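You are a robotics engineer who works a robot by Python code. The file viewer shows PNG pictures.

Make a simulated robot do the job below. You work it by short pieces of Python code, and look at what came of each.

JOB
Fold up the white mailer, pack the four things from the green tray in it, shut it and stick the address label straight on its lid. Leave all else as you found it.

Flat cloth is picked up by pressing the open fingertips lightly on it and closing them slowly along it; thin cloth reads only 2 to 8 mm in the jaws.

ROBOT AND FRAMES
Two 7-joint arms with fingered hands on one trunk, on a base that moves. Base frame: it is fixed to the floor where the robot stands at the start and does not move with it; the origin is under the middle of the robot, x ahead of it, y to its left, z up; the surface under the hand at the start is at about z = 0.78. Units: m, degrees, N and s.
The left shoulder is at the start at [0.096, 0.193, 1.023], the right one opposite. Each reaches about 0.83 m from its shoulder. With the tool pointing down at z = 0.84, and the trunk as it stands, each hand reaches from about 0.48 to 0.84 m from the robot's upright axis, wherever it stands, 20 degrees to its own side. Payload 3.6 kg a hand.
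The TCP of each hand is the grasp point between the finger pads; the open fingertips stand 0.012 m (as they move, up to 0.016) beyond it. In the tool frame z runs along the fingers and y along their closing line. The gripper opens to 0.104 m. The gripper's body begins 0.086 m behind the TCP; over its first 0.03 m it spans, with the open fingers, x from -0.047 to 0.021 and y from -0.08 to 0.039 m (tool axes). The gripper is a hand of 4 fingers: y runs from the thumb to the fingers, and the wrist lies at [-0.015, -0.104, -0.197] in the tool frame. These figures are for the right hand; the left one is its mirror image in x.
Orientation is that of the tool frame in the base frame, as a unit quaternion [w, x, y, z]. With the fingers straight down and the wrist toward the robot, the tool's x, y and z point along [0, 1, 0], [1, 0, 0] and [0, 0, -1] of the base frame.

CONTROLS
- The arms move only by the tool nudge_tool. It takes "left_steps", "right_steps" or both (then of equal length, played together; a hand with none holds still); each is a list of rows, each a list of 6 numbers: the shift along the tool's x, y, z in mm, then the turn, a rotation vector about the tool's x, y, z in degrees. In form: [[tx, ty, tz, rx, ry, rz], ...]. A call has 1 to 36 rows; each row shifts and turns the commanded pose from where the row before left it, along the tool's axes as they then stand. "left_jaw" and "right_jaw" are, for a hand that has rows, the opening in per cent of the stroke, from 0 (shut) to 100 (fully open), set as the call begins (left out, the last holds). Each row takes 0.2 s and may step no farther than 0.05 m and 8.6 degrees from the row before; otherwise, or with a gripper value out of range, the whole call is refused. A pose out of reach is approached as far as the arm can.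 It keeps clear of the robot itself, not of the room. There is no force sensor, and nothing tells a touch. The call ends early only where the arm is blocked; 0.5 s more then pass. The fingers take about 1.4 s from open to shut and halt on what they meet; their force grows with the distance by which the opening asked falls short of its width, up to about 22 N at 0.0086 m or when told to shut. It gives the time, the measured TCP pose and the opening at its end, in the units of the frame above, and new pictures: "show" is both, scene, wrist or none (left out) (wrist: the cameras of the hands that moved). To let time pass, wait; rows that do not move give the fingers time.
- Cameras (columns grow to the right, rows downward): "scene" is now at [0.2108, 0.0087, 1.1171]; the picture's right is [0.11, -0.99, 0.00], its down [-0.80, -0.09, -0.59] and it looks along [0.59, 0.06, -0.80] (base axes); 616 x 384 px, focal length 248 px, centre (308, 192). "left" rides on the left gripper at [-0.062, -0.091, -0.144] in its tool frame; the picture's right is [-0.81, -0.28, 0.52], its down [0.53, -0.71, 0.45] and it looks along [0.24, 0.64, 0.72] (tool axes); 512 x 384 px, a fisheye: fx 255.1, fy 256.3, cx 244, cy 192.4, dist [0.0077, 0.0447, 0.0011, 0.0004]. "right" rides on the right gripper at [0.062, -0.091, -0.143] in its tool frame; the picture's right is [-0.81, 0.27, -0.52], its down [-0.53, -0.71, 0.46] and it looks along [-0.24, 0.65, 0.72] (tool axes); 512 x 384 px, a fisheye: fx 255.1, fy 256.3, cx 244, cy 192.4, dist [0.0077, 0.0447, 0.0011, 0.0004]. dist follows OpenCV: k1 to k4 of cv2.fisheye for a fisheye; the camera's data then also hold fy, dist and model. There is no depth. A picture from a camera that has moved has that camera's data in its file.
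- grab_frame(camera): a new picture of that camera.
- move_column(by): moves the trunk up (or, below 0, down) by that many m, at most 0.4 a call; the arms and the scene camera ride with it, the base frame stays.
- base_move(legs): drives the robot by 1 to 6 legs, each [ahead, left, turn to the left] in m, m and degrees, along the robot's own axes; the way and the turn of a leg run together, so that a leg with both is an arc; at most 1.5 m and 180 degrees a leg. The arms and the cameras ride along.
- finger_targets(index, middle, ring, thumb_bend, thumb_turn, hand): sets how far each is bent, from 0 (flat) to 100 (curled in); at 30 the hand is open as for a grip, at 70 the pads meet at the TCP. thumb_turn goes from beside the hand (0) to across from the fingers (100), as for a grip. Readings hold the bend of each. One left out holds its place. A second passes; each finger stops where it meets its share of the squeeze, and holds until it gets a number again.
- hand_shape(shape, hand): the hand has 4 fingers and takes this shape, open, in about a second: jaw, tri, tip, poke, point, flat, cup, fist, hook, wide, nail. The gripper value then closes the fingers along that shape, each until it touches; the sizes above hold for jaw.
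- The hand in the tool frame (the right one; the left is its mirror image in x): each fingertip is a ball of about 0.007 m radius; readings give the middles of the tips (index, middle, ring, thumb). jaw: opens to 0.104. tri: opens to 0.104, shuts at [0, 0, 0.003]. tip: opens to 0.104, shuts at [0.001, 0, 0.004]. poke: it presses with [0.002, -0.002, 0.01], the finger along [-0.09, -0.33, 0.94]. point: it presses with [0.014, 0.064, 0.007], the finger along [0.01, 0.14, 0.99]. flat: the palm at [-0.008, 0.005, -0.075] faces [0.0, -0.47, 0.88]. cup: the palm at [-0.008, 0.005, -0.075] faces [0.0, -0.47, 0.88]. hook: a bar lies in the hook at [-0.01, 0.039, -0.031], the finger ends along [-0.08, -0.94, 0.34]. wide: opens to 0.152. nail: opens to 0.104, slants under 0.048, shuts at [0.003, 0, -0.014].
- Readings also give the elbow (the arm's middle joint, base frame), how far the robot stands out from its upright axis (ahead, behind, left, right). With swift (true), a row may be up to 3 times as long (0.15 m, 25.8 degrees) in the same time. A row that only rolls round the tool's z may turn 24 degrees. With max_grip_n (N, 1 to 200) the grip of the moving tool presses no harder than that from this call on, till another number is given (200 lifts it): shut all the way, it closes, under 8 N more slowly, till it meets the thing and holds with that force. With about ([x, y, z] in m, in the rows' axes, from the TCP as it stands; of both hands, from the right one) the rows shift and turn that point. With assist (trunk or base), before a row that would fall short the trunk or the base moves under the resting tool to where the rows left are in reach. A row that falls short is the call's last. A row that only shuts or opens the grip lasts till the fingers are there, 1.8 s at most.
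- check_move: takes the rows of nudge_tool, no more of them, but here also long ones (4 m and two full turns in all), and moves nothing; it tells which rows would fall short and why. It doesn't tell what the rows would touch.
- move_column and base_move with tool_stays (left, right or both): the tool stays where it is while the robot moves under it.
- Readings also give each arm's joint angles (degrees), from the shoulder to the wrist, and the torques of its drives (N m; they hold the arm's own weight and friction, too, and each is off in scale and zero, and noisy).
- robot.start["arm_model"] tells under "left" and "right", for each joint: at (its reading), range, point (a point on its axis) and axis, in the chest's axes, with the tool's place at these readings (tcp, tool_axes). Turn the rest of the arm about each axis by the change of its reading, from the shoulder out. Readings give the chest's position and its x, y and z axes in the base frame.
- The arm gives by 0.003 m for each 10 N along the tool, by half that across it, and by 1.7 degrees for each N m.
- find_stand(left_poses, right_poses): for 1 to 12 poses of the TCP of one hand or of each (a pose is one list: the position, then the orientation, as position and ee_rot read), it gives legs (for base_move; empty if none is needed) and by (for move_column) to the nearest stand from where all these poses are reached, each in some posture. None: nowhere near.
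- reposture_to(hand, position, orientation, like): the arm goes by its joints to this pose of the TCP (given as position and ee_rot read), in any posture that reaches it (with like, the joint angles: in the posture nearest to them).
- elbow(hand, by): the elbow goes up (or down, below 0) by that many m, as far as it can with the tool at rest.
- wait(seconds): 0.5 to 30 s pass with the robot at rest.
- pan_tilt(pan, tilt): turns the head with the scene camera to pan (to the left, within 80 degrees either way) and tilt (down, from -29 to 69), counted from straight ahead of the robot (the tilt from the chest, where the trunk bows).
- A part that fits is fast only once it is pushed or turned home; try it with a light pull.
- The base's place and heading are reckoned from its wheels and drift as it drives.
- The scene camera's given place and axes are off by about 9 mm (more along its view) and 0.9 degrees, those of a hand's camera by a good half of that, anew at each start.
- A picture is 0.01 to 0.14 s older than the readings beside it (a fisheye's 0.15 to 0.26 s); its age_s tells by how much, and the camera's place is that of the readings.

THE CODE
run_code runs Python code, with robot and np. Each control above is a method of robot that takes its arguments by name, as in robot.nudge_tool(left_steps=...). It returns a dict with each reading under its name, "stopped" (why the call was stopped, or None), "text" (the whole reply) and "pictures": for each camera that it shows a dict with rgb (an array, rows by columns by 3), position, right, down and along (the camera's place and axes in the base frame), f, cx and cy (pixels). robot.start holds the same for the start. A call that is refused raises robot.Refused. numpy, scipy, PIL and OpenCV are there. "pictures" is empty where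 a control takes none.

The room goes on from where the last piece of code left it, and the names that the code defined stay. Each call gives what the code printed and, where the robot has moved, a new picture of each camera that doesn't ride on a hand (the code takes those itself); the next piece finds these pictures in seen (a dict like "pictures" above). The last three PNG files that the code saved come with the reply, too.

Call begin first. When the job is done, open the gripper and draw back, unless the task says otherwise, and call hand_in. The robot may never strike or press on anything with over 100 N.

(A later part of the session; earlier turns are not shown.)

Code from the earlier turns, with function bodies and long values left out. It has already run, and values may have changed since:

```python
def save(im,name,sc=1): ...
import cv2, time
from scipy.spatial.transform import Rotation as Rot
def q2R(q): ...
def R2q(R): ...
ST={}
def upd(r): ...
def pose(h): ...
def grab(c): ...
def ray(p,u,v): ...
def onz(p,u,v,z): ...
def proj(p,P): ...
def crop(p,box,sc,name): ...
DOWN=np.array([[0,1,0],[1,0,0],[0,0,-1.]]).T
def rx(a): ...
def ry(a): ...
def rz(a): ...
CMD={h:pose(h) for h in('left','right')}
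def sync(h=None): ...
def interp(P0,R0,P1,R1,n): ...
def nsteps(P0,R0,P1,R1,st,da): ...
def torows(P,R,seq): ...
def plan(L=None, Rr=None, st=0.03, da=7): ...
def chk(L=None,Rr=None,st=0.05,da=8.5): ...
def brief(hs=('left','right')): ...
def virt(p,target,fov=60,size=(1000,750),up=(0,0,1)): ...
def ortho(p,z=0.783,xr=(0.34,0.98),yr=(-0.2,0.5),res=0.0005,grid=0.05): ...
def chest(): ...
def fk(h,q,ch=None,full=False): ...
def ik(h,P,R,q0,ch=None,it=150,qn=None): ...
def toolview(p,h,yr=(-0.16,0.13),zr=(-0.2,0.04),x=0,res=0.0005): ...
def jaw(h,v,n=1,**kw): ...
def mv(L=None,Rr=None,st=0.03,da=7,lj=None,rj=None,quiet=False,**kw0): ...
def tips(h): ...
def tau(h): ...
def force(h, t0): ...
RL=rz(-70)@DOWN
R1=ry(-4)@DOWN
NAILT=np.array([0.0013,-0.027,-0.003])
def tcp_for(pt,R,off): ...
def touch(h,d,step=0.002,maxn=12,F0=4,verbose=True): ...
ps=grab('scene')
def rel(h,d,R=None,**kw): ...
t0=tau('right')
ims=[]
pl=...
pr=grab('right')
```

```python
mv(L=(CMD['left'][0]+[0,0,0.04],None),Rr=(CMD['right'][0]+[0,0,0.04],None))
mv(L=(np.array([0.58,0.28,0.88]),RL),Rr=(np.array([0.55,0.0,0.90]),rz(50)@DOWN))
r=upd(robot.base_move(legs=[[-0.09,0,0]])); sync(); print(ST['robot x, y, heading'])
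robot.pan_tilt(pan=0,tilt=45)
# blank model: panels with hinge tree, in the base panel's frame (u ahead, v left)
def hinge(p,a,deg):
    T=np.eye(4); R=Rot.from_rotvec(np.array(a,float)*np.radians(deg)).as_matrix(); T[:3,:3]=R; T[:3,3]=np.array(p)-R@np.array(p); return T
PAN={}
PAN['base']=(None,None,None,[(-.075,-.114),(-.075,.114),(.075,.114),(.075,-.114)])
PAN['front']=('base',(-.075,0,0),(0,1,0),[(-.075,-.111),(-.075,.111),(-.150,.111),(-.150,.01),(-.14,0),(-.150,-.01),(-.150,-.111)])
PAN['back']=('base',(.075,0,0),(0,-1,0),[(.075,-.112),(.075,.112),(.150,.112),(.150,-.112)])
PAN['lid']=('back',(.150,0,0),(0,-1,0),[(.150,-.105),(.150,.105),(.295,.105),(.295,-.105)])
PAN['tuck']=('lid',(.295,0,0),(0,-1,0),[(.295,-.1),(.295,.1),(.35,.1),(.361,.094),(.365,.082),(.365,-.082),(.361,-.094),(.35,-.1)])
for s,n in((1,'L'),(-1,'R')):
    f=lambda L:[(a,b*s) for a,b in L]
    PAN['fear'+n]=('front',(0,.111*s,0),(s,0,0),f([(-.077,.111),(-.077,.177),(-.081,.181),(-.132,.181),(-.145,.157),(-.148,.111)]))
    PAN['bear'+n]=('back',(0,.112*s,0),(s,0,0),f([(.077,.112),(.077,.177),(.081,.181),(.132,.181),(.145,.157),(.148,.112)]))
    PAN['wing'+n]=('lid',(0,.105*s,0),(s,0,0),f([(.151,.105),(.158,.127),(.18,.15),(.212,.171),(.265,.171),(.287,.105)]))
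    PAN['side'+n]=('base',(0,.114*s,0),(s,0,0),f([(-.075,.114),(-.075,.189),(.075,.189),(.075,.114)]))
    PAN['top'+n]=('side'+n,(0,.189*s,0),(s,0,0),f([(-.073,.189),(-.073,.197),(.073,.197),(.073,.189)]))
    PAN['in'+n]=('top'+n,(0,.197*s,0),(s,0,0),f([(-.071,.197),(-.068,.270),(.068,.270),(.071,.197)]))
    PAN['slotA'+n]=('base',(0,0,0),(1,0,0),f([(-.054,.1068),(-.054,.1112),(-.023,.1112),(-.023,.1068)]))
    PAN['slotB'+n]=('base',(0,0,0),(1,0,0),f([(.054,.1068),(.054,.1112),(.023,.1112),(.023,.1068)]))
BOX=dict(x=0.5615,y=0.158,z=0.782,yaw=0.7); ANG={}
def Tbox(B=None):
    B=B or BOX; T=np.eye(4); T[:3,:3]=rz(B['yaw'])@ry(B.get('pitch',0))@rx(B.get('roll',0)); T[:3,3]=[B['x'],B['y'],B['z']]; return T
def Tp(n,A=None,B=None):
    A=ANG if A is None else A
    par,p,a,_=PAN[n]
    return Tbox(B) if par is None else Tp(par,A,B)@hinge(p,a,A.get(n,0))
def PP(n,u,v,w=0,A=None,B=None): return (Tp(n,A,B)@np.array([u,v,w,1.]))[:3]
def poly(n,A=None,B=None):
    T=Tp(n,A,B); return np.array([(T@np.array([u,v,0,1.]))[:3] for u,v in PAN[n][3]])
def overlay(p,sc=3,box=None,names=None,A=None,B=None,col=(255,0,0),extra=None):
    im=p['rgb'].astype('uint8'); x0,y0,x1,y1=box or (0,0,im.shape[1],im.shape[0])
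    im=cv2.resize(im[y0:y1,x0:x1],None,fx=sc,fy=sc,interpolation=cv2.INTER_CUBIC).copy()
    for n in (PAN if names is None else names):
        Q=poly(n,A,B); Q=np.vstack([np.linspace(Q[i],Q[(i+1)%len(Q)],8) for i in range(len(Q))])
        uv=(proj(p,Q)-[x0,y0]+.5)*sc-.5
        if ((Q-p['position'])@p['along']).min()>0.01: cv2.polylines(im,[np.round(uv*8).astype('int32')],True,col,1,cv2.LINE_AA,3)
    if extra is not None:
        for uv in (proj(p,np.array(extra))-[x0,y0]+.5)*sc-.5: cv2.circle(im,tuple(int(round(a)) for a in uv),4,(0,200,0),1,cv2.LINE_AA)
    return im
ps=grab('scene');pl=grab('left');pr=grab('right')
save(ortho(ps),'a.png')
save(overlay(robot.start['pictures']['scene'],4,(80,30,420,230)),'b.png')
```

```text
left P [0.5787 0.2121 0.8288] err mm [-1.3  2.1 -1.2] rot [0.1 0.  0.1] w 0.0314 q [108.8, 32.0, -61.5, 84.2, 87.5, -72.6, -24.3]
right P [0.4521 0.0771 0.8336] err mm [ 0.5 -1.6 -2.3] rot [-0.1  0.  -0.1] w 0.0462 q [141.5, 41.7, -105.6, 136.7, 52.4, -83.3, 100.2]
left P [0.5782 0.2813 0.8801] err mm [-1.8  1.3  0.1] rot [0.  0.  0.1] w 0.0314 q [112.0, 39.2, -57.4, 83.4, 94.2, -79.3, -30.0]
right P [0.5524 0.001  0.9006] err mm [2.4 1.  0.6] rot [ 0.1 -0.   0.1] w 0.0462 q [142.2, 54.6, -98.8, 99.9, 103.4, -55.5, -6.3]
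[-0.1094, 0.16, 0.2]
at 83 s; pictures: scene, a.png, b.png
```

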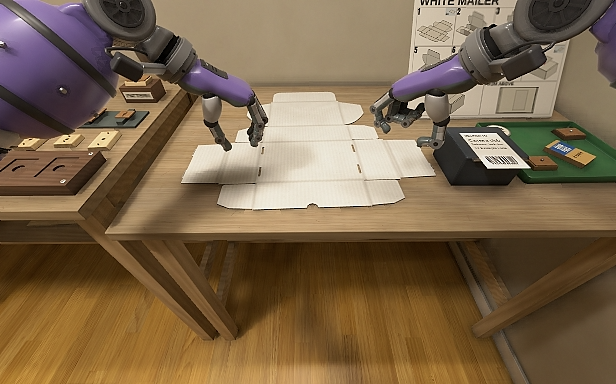

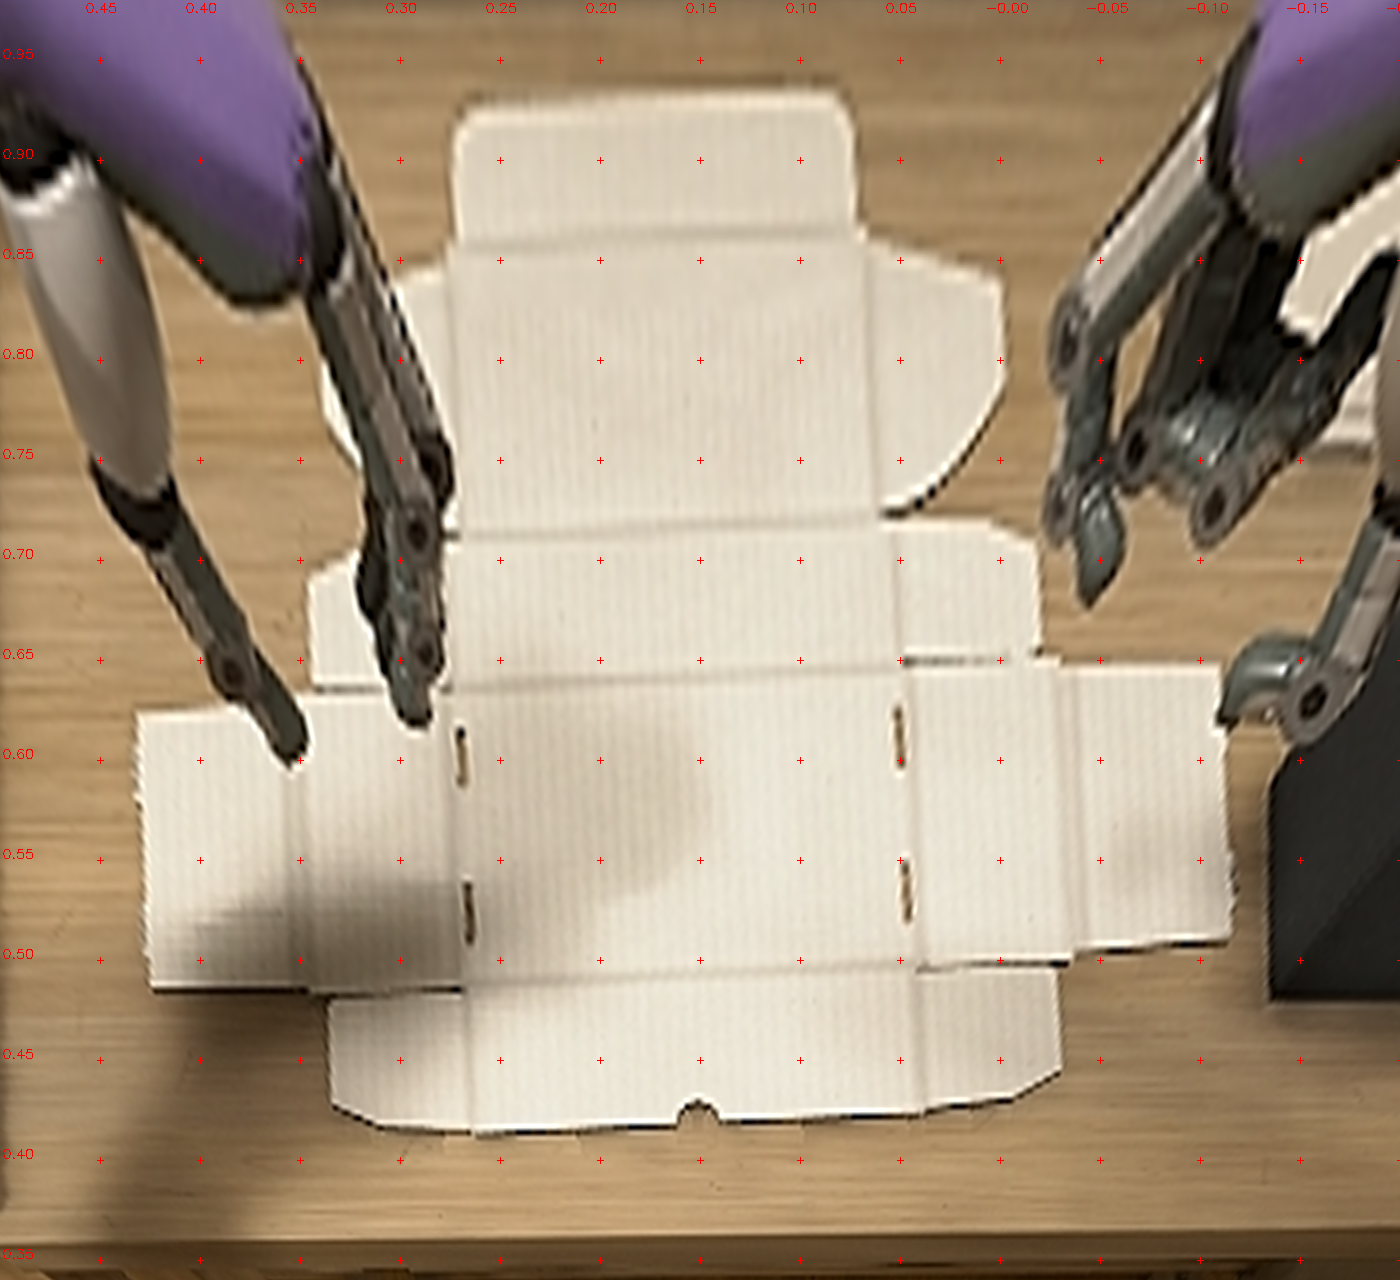

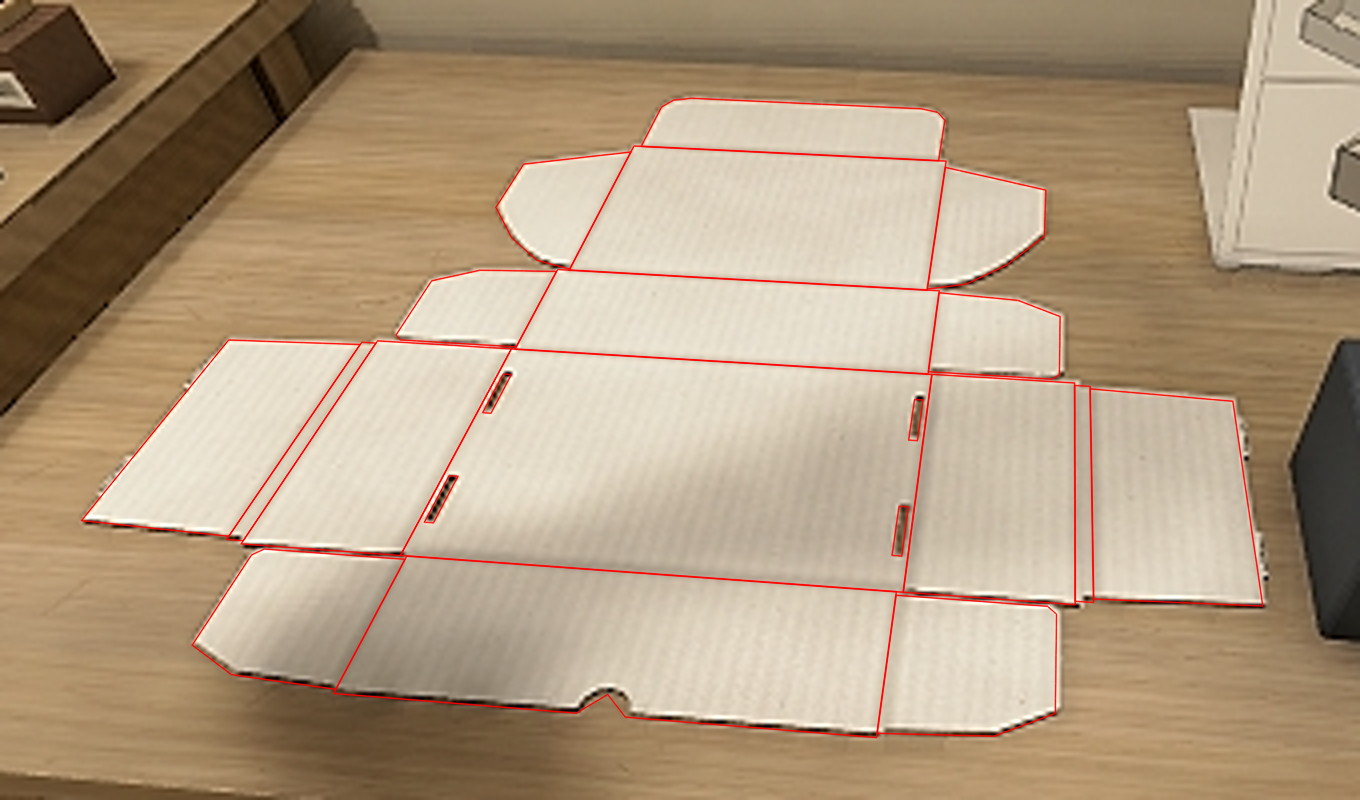

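```python
BOX.update(x=0.567,y=0.158,yaw=2.6)
mv(Rr=(np.array([0.46,-0.03,0.90]),rz(30)@DOWN))
mv(L=[(np.array([0.58,0.17,0.86]),RL),(np.array([0.58,0.17,0.805]),RL)],lj=50)
mv(L=(np.array([0.58,0.17,0.7905]),RL),st=0.005)
mv(L=(np.array([0.497,0.17,0.7905]),rz(-2.5)@RL),st=0.008)
BOX.update(x=0.484,y=0.158,yaw=0.1)
ps=grab('scene');pl=grab('left');pr=grab('right')
save(overlay(ps,4,(140,70,480,270)),'a.png');save(overlay(pl,2.5),'l.png')
```

```text
right P [ 0.4612 -0.0299  0.8983] err mm [ 1.2  0.1 -1.7] rot [ 0.3 -0.  -0.5] w 0.0462 q [145.5, 59.4, -101.8, 107.7, 87.7, -56.3, 21.8]
left P [0.5796 0.169  0.8019] err mm [-0.4 -1.  -3.1] rot [0.1 0.  0.1] w 0.0506 q [113.5, 9.9, -60.0, 42.3, 86.6, -71.3, -45.7]
left P [0.5808 0.1702 0.7949] err mm [0.8 0.2 4.4] rot [0.  0.  0.3] w 0.0509 q [112.8, 9.5, -59.9, 41.5, 86.3, -70.6, -46.4]
left P [0.4969 0.1699 0.7946] err mm [-0.1 -0.1  4.1] rot [ 0.  -0.2  0.1] w 0.0521 q [106.0, 25.1, -63.0, 78.3, 84.1, -69.6, -27.4]
at 90 s; pictures: scene, a.png, l.png
```

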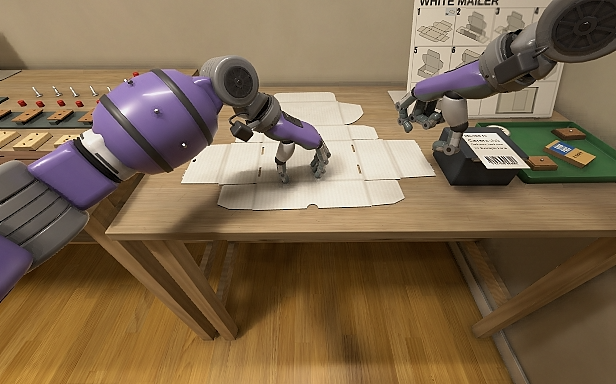

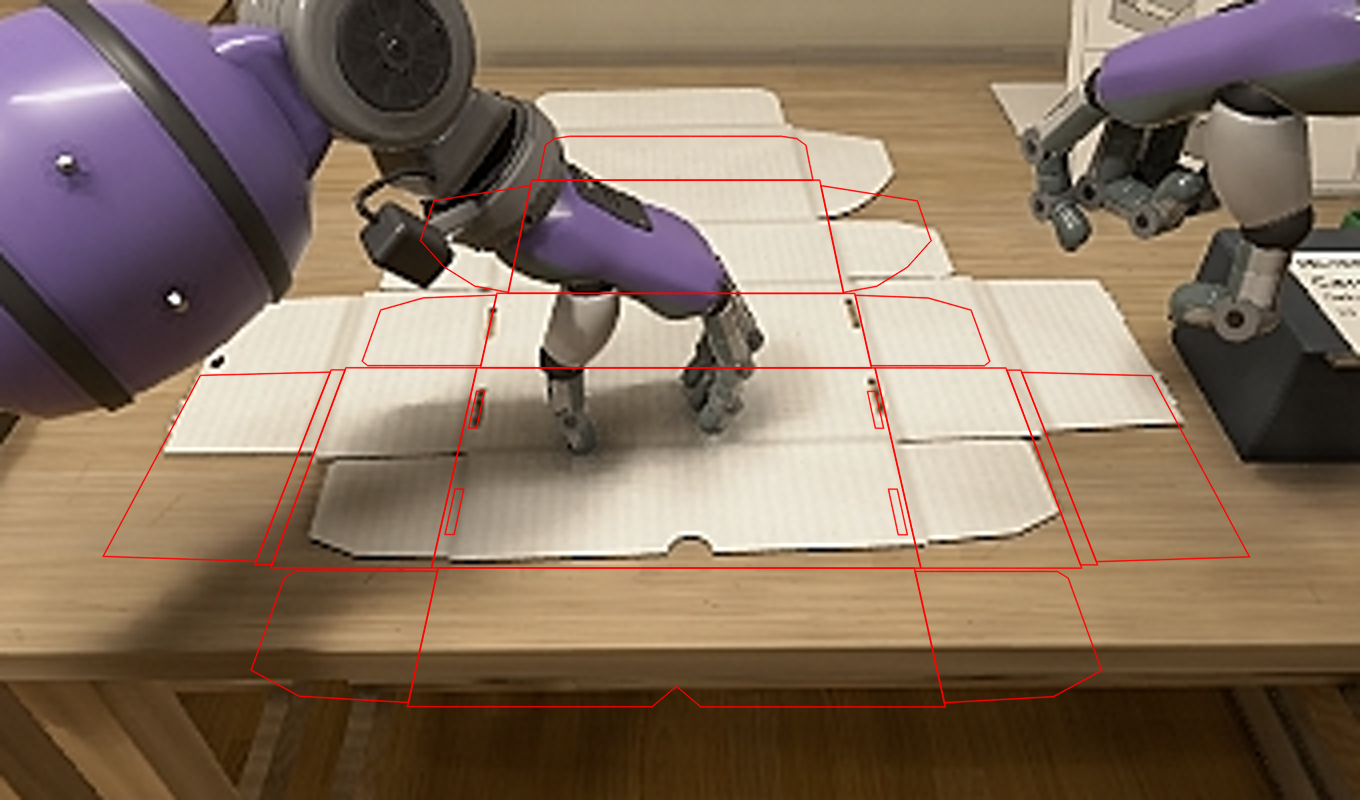

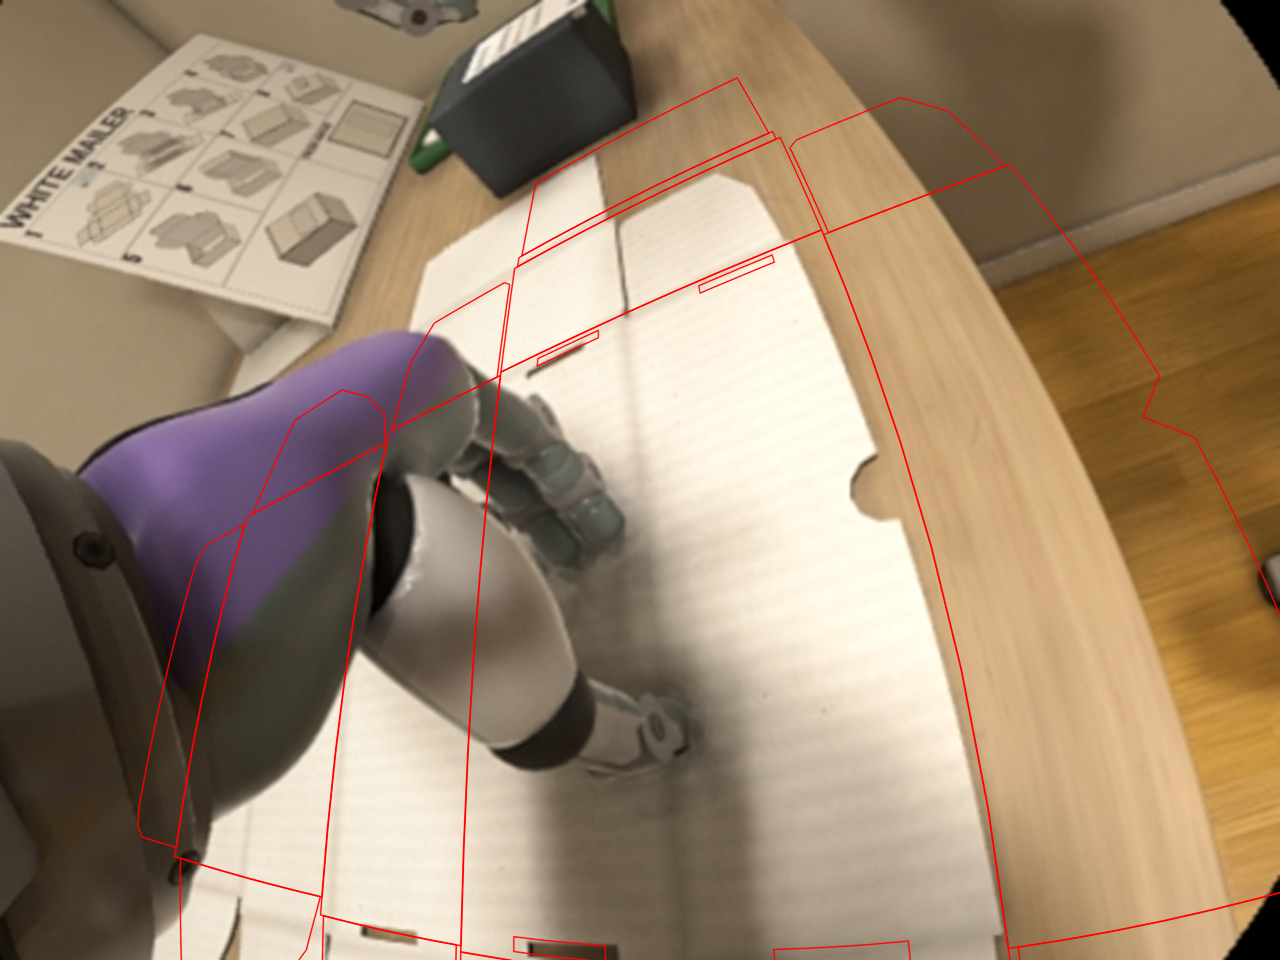

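```python
BOX.update(x=0.567,y=0.158,yaw=2.6)
mv(L=(np.array([0.50,0.17,0.82]),RL))
mv(L=(np.array([0.565,0.17,0.82]),RL),lj=100)
mv(L=(np.array([0.565,0.17,0.80]),RL))
touch('left',[0,0,-1],F0=7)
ps0=grab('scene')
rel('left',[-0.02,0,0],st=0.005)
ps=grab('scene');pl=grab('left');pr=grab('right')
save(overlay(ps,4,(140,70,480,270)),'a.png');save(overlay(pl,2.5),'l.png')
```

```text
left P [0.4991 0.1705 0.8201] err mm [-0.9  0.5  0.1] rot [-0.1 -0.  -0.3] w 0.0497 q [109.0, 25.6, -63.6, 79.3, 84.9, -70.3, -23.6]
left P [0.5654 0.1702 0.8188] err mm [ 0.4  0.2 -1.2] rot [-0.3  0.2 -0.4] w 0.1029 q [113.6, 14.0, -61.5, 51.6, 87.6, -72.1, -40.1]
left P [0.5639 0.1699 0.7984] err mm [-1.1 -0.1 -1.6] rot [-0.1 -0.1 -0.3] w 0.1039 q [111.3, 14.3, -61.7, 52.2, 86.6, -70.3, -40.6]
cmd [0.565 0.17  0.796] P [0.5639 0.171  0.7951] F [ 0.2  0.  -0.3] [30.0, 30.0, 30.0, 30.0, 97.0]
cmd [0.565 0.17  0.794] P [0.564  0.1701 0.7941] F [-0.7  0.8  3. ] [30.0, 30.0, 30.0, 30.0, 97.0]
cmd [0.565 0.17  0.792] P [0.5657 0.1694 0.7944] F [-0.3 -0.4  5.3] [30.0, 31.0, 30.0, 30.0, 97.0]
cmd [0.565 0.17  0.79 ] P [0.566  0.1692 0.794 ] F [-0.9  0.9  8. ] [30.0, 31.0, 30.0, 30.0, 97.0]
left P [0.5487 0.1671 0.7928] err mm [ 3.7 -2.9  2.8] rot [-0.8 -0.6  0. ] w 0.099 q [109.6, 18.3, -63.7, 61.1, 86.7, -67.6, -35.7]
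at 96 s; pictures: scene, a.png, l.png
```

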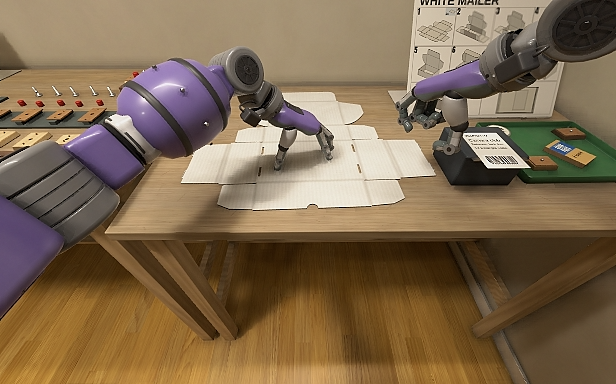

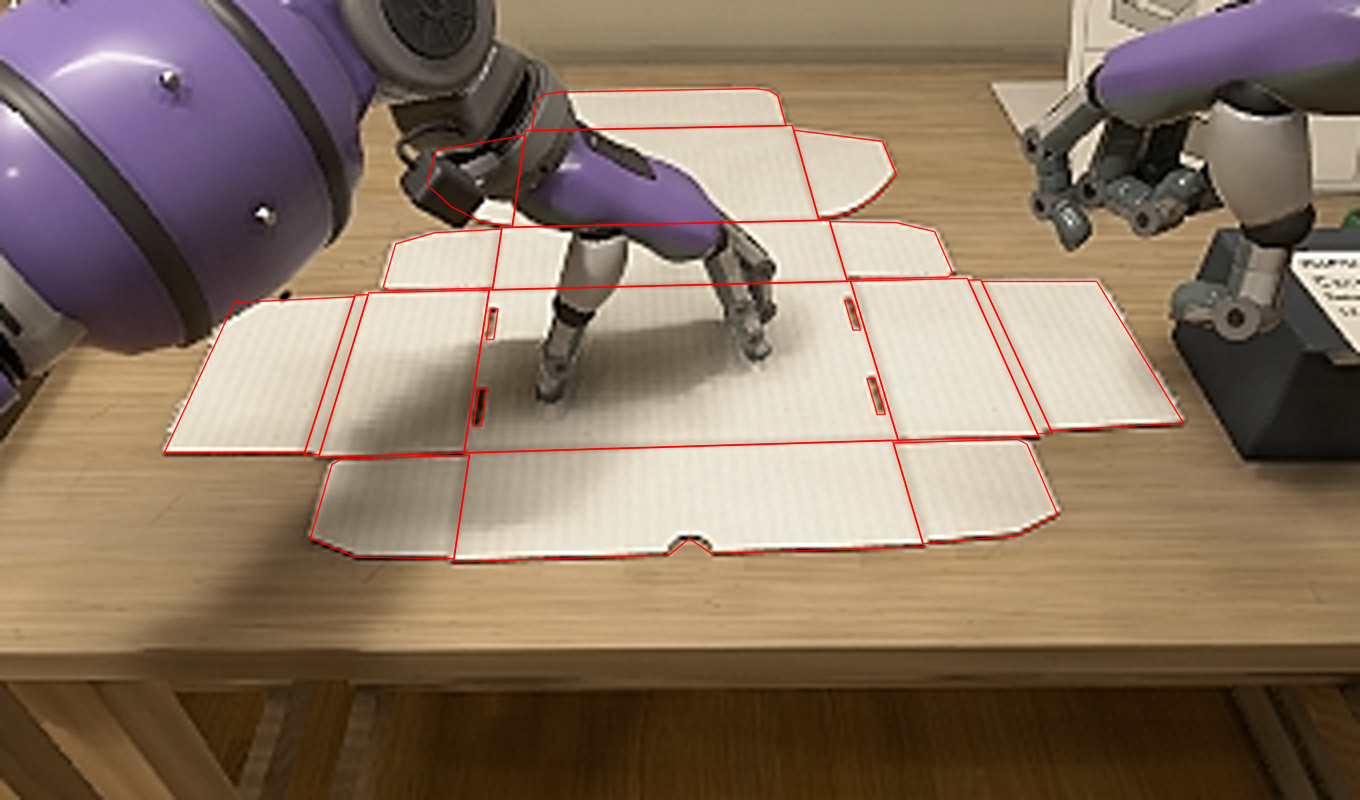

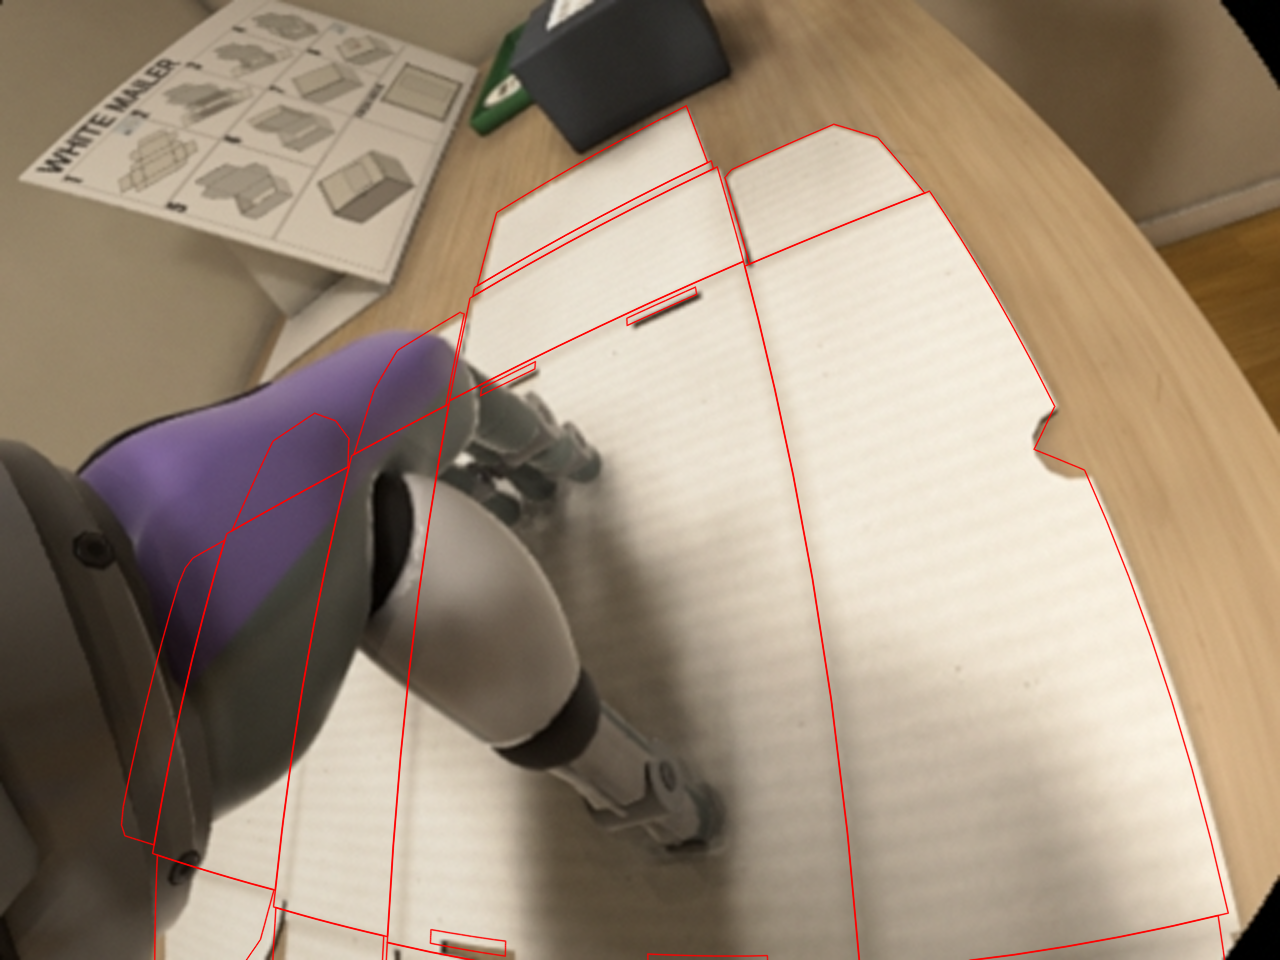

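```python
rel('left',[0.003,0,0.05])
upd(robot.hand_shape(shape='poke',hand='left'));upd(robot.hand_shape(shape='poke',hand='right'))
print(ST['left_fingertips'],ST['right_fingertips'])
RLp=rz(-15)@DOWN;RRp=rz(15)@DOWN
a=PP('base',0.085,0.22);b=PP('base',0.085,-0.22);print(a,b)
a[2]=b[2]=0.83
chk(L=(a,RLp),Rr=(b,RRp))
mv(L=[(np.array([0.56,0.3,0.88]),rz(-40)@DOWN),(a,RLp)],Rr=[(np.array([0.56,-0.03,0.90]),RRp),(b,RRp)])
a[2]=b[2]=0.80
mv(L=(a,RLp),Rr=(b,RRp))
touch('left',[0,0,-1],F0=2.5);touch('right',[0,0,-1],F0=2.5)
pl=grab('left');pr=grab('right')
save(overlay(pr,2.5),'r.png');save(overlay(pl,2.5),'l.png')
```

```text
left P [0.5481 0.1696 0.8363] err mm [ 0.1 -0.4 -3.7] rot [-0.   0.1 -0.1] w 0.0984 q [113.9, 17.6, -62.2, 60.5, 87.5, -72.9, -33.7]
[[-0.0035, 0.0011, 0.0034], [0.0086, -0.0046, -0.0475], [0.0246, -0.0064, -0.0549], [-0.0065, -0.0031, -0.0406]] [[0.0017, 0.004, 0.004], [-0.0093, -0.0029, -0.0422], [-0.0253, -0.0072, -0.0521], [0.0131, 0.0009, -0.037]]
[0.6419 0.3816 0.782 ] [ 0.6619 -0.0579  0.782 ]
every row is in reach
left fingertips at the last pose, as now bent (base frame): [[0.643, 0.379, 0.825], [0.641, 0.392, 0.875], [0.642, 0.408, 0.883], [0.638, 0.376, 0.869]]
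right fingertips at the last pose, as now bent (base frame): [[0.665, -0.054, 0.825], [0.66, -0.067, 0.871], [0.662, -0.083, 0.882], [0.66, -0.045, 0.867]]
left P [0.6422 0.3818 0.8269] err mm [ 0.3  0.2 -3.1] rot [-0.3  0.2  0. ] w 0.0 q [115.6, 29.7, -63.8, 51.0, 68.2, -62.9, 2.7]
right P [ 0.6615 -0.0589  0.8275] err mm [-0.4 -1.  -2.5] rot [ 0.4  0.3 -0. ] w 0.0 q [128.7, 25.1, -97.1, 38.7, 97.5, -50.9, -1.9]
left P [0.6428 0.381  0.7984] err mm [ 0.9 -0.6 -1.6] rot [-0.1  0.2  0.2] w 0.0 q [112.7, 29.4, -63.7, 50.6, 67.1, -59.9, 2.5]
right P [ 0.6642 -0.0573  0.8006] err mm [2.3 0.6 0.6] rot [ 0.1  0.1 -0.1] w 0.0 q [125.6, 24.6, -96.6, 38.2, 96.3, -48.1, -2.0]
cmd [0.6419 0.3816 0.796 ] P [0.6427 0.3812 0.7956] F [-0.   0.5  0.5] [71.0, 93.0, 95.0, 100.0, 100.0]
cmd [0.6419 0.3816 0.794 ] P [0.6435 0.3813 0.7914] F [-0.2  0.6  0.3] [71.0, 93.0, 95.0, 100.0, 100.0]
cmd [0.6419 0.3816 0.792 ] P [0.6431 0.3805 0.7905] F [1.3 0.6 2.3] [71.0, 93.0, 95.0, 100.0, 100.0]
cmd [0.6419 0.3816 0.79  ] P [0.6416 0.3804 0.7909] F [2.4 0.6 5.9] [71.0, 93.0, 95.0, 100.0, 100.0]
cmd [ 0.6619 -0.0579  0.796 ] P [ 0.6621 -0.0587  0.7962] F [ 0.3 -0.2 -0.5] [71.0, 93.0, 95.0, 100.0, 100.0]
cmd [ 0.6619 -0.0579  0.794 ] P [ 0.6625 -0.0587  0.7939] F [ 0.3  0.  -0.5] [71.0, 93.0, 95.0, 100.0, 100.0]
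cmd [ 0.6619 -0.0579  0.792 ] P [ 0.6625 -0.058   0.7901] F [ 0.6 -0.3 -0.3] [71.0, 93.0, 95.0, 100.0, 100.0]
cmd [ 0.6619 -0.0579  0.79  ] P [ 0.6611 -0.0585  0.7904] F [ 0.  -0.2  2.5] [71.0, 93.0, 95.0, 100.0, 100.0]
at 109 s; pictures: scene, r.png, l.png
```

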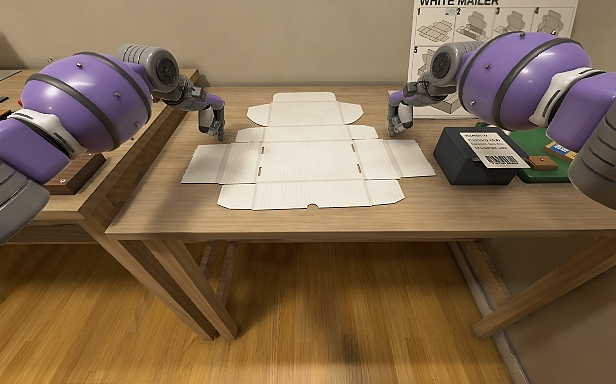

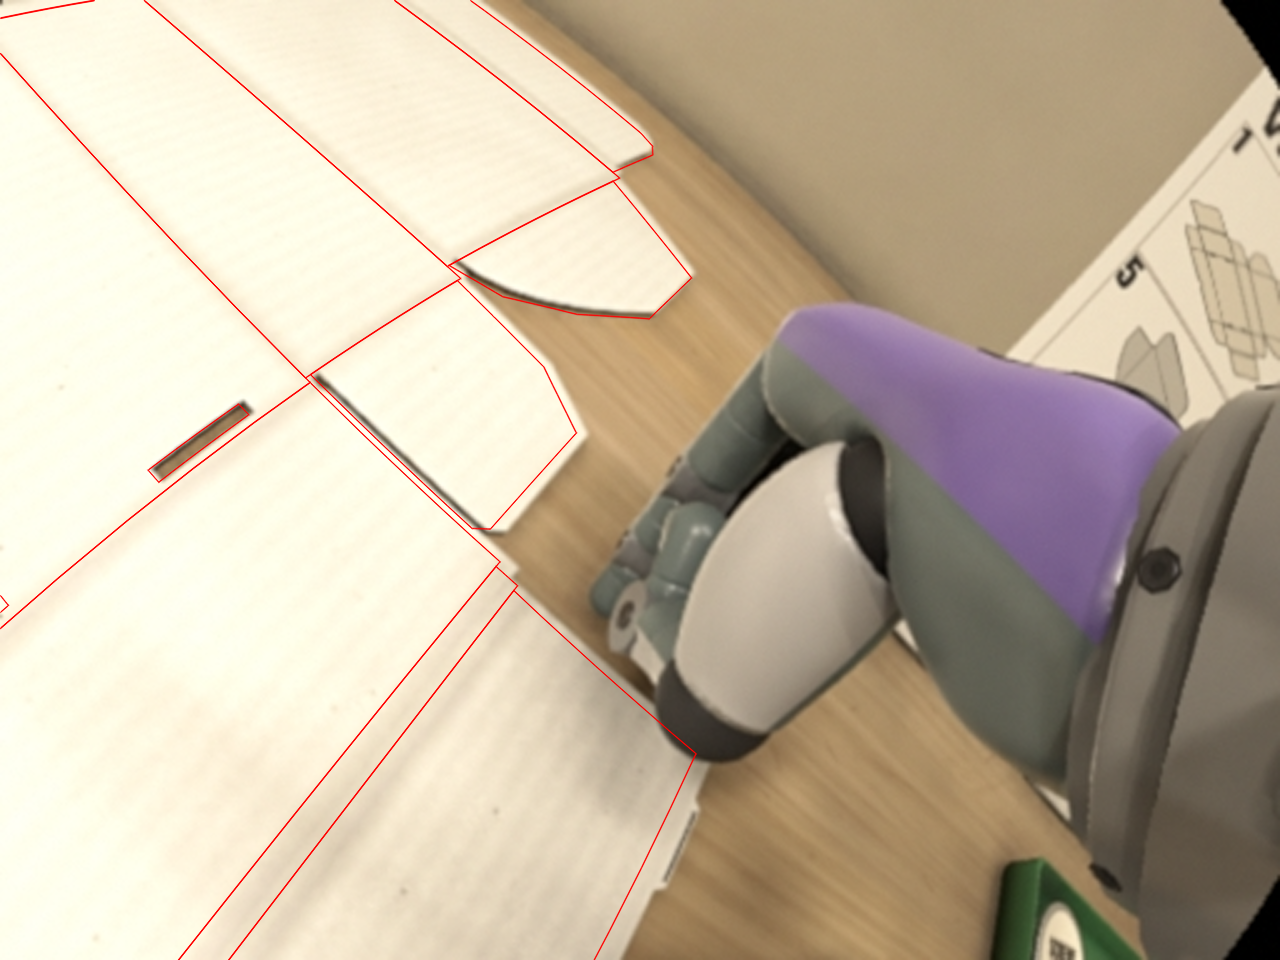

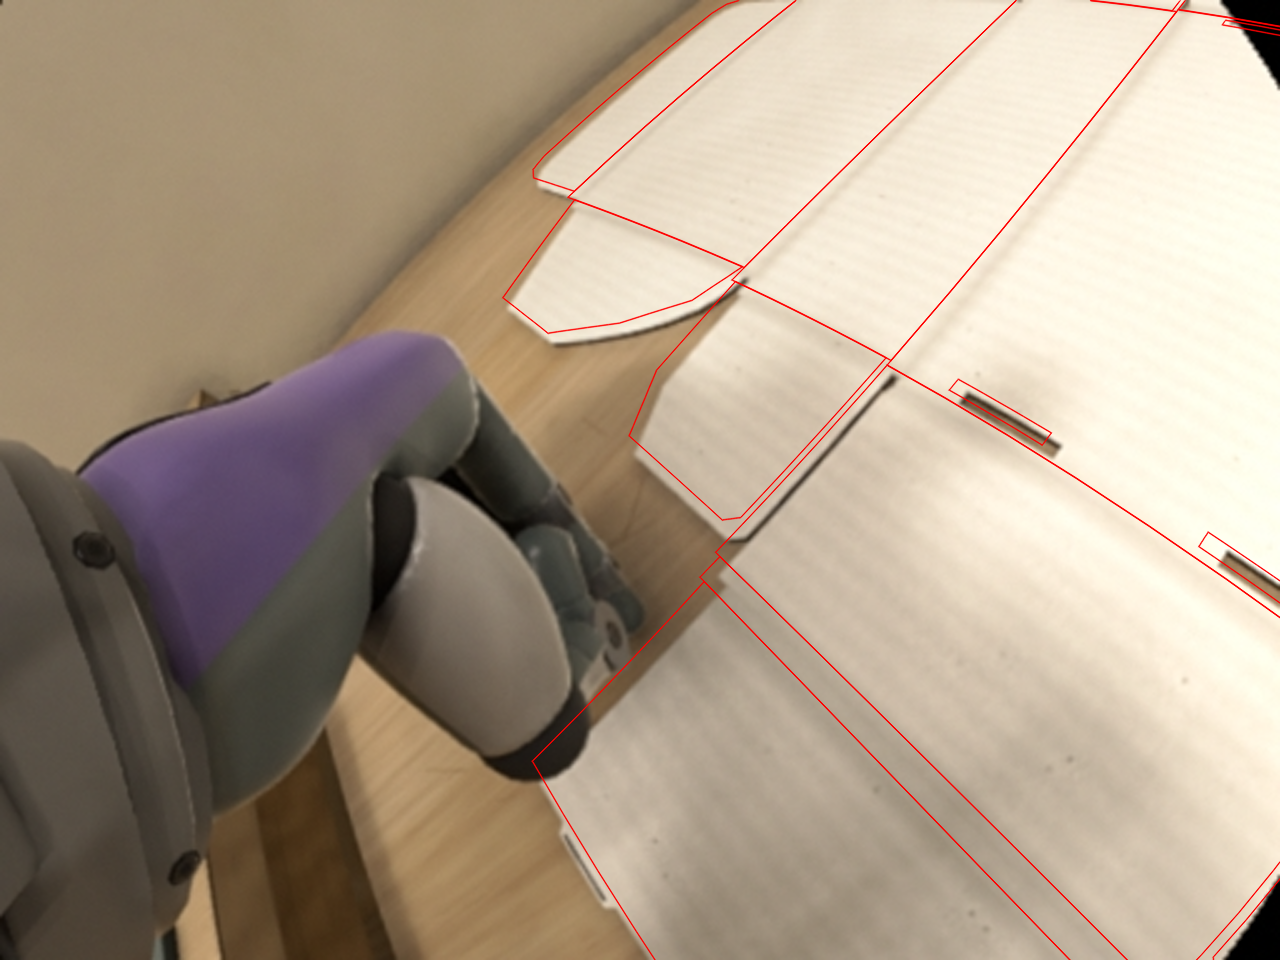

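```python
mv(L=([0.60,0.380,0.7897],None),Rr=([0.605,-0.060,0.7897],None),st=0.006)
ps=grab('scene')
BOX.update(x=0.534,y=0.158,yaw=0.6)
save(overlay(ps,4,(140,70,480,270)),'a.png')
```

```text
left P [0.6008 0.3794 0.7904] err mm [ 0.8 -0.6  0.7] rot [-0.3 -0.   0.1] w 0.0 q [108.7, 38.8, -65.5, 69.6, 64.6, -60.8, 13.4]
right P [ 0.6046 -0.0588  0.7907] err mm [-0.4  1.2  1. ] rot [ 0.   0.  -0.1] w 0.0 q [129.8, 39.4, -104.5, 68.6, 85.5, -43.8, 19.2]
at 112 s; pictures: scene, a.png
```

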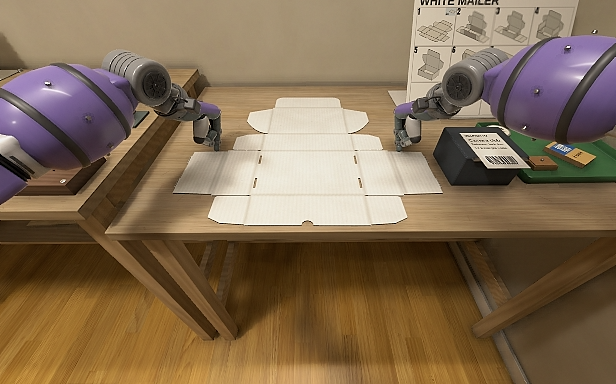

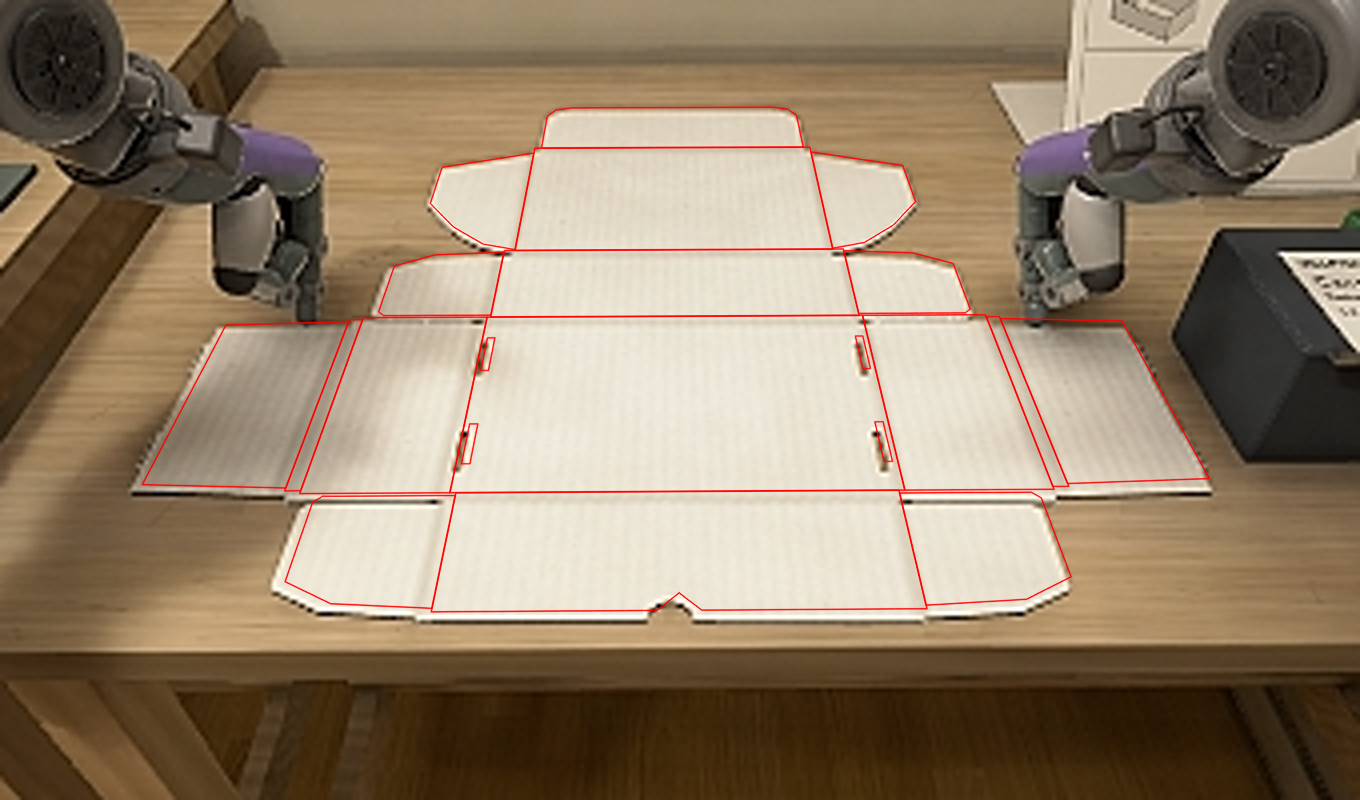

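```python
mv(L=([0.547,0.380,0.7897],None),Rr=([0.552,-0.060,0.7897],None),st=0.006)
mv(L=([0.552,0.380,0.80],None),Rr=([0.557,-0.060,0.80],None))
mv(L=([0.54,0.36,0.87],None),Rr=([0.54,-0.03,0.89],None))
BOX.update(x=0.476,y=0.163,yaw=0.2)
upd(robot.hand_shape(shape='jaw',hand='left'));upd(robot.hand_shape(shape='nail',hand='right'))
RL=rz(-80)@DOWN
mv(L=[([0.50,0.22,0.86],RL),([0.49,0.20,0.805],RL)],Rr=[([0.40,0.02,0.88],ry(-20)@DOWN)],lj=60,rj=45)
ps=grab('scene');pl=grab('left');pr=grab('right')
save(overlay(ps,4,(140,70,480,290)),'a.png');save(overlay(pr,2.5),'r.png');save(overlay(pl,2.5),'l.png')
```

```text
left P [0.5487 0.3812 0.7917] err mm [1.7 1.2 2. ] rot [-0.3 -0.1  0.1] w 0.0 q [105.0, 48.0, -64.4, 87.4, 62.0, -63.3, 22.4]
right P [ 0.5535 -0.0597  0.7911] err mm [1.5 0.3 1.4] rot [ 0.1 -0.1 -0. ] w 0.0 q [134.1, 48.0, -108.5, 86.4, 77.1, -44.0, 31.7]
left P [0.5519 0.3805 0.7988] err mm [-0.1  0.5 -1.2] rot [-0.2  0.1  0. ] w 0.0 q [106.1, 47.2, -64.1, 86.3, 62.7, -64.6, 21.6]
right P [ 0.558  -0.0597  0.7987] err mm [ 1.   0.3 -1.3] rot [-0.   0.2 -0.1] w 0.0 q [134.6, 47.4, -107.7, 84.9, 78.9, -45.2, 29.9]
left P [0.5402 0.3616 0.8701] err mm [0.2 1.6 0.1] rot [-0.2  0.   0. ] w 0.0 q [111.9, 46.3, -62.9, 90.0, 64.7, -72.6, 25.0]
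right P [ 0.541  -0.0325  0.888 ] err mm [ 1.  -2.5 -2. ] rot [-0.   0.2 -0.1] w 0.0 q [141.2, 47.4, -103.0, 90.5, 81.0, -55.8, 33.2]
left P [0.4901 0.1987 0.8014] err mm [ 0.1 -1.3 -3.6] rot [-0.4  0.2 -0. ] w 0.0639 q [106.2, 28.1, -61.5, 77.2, 91.0, -73.7, -38.6]
right P [0.4019 0.0213 0.8811] err mm [1.9 1.3 1.1] rot [ 0.2 -0.2  0. ] w 0.0464 q [139.9, 55.7, -104.7, 141.4, 34.1, -81.0, 94.1]
at 122 s; pictures: scene, a.png, r.png, l.png
```

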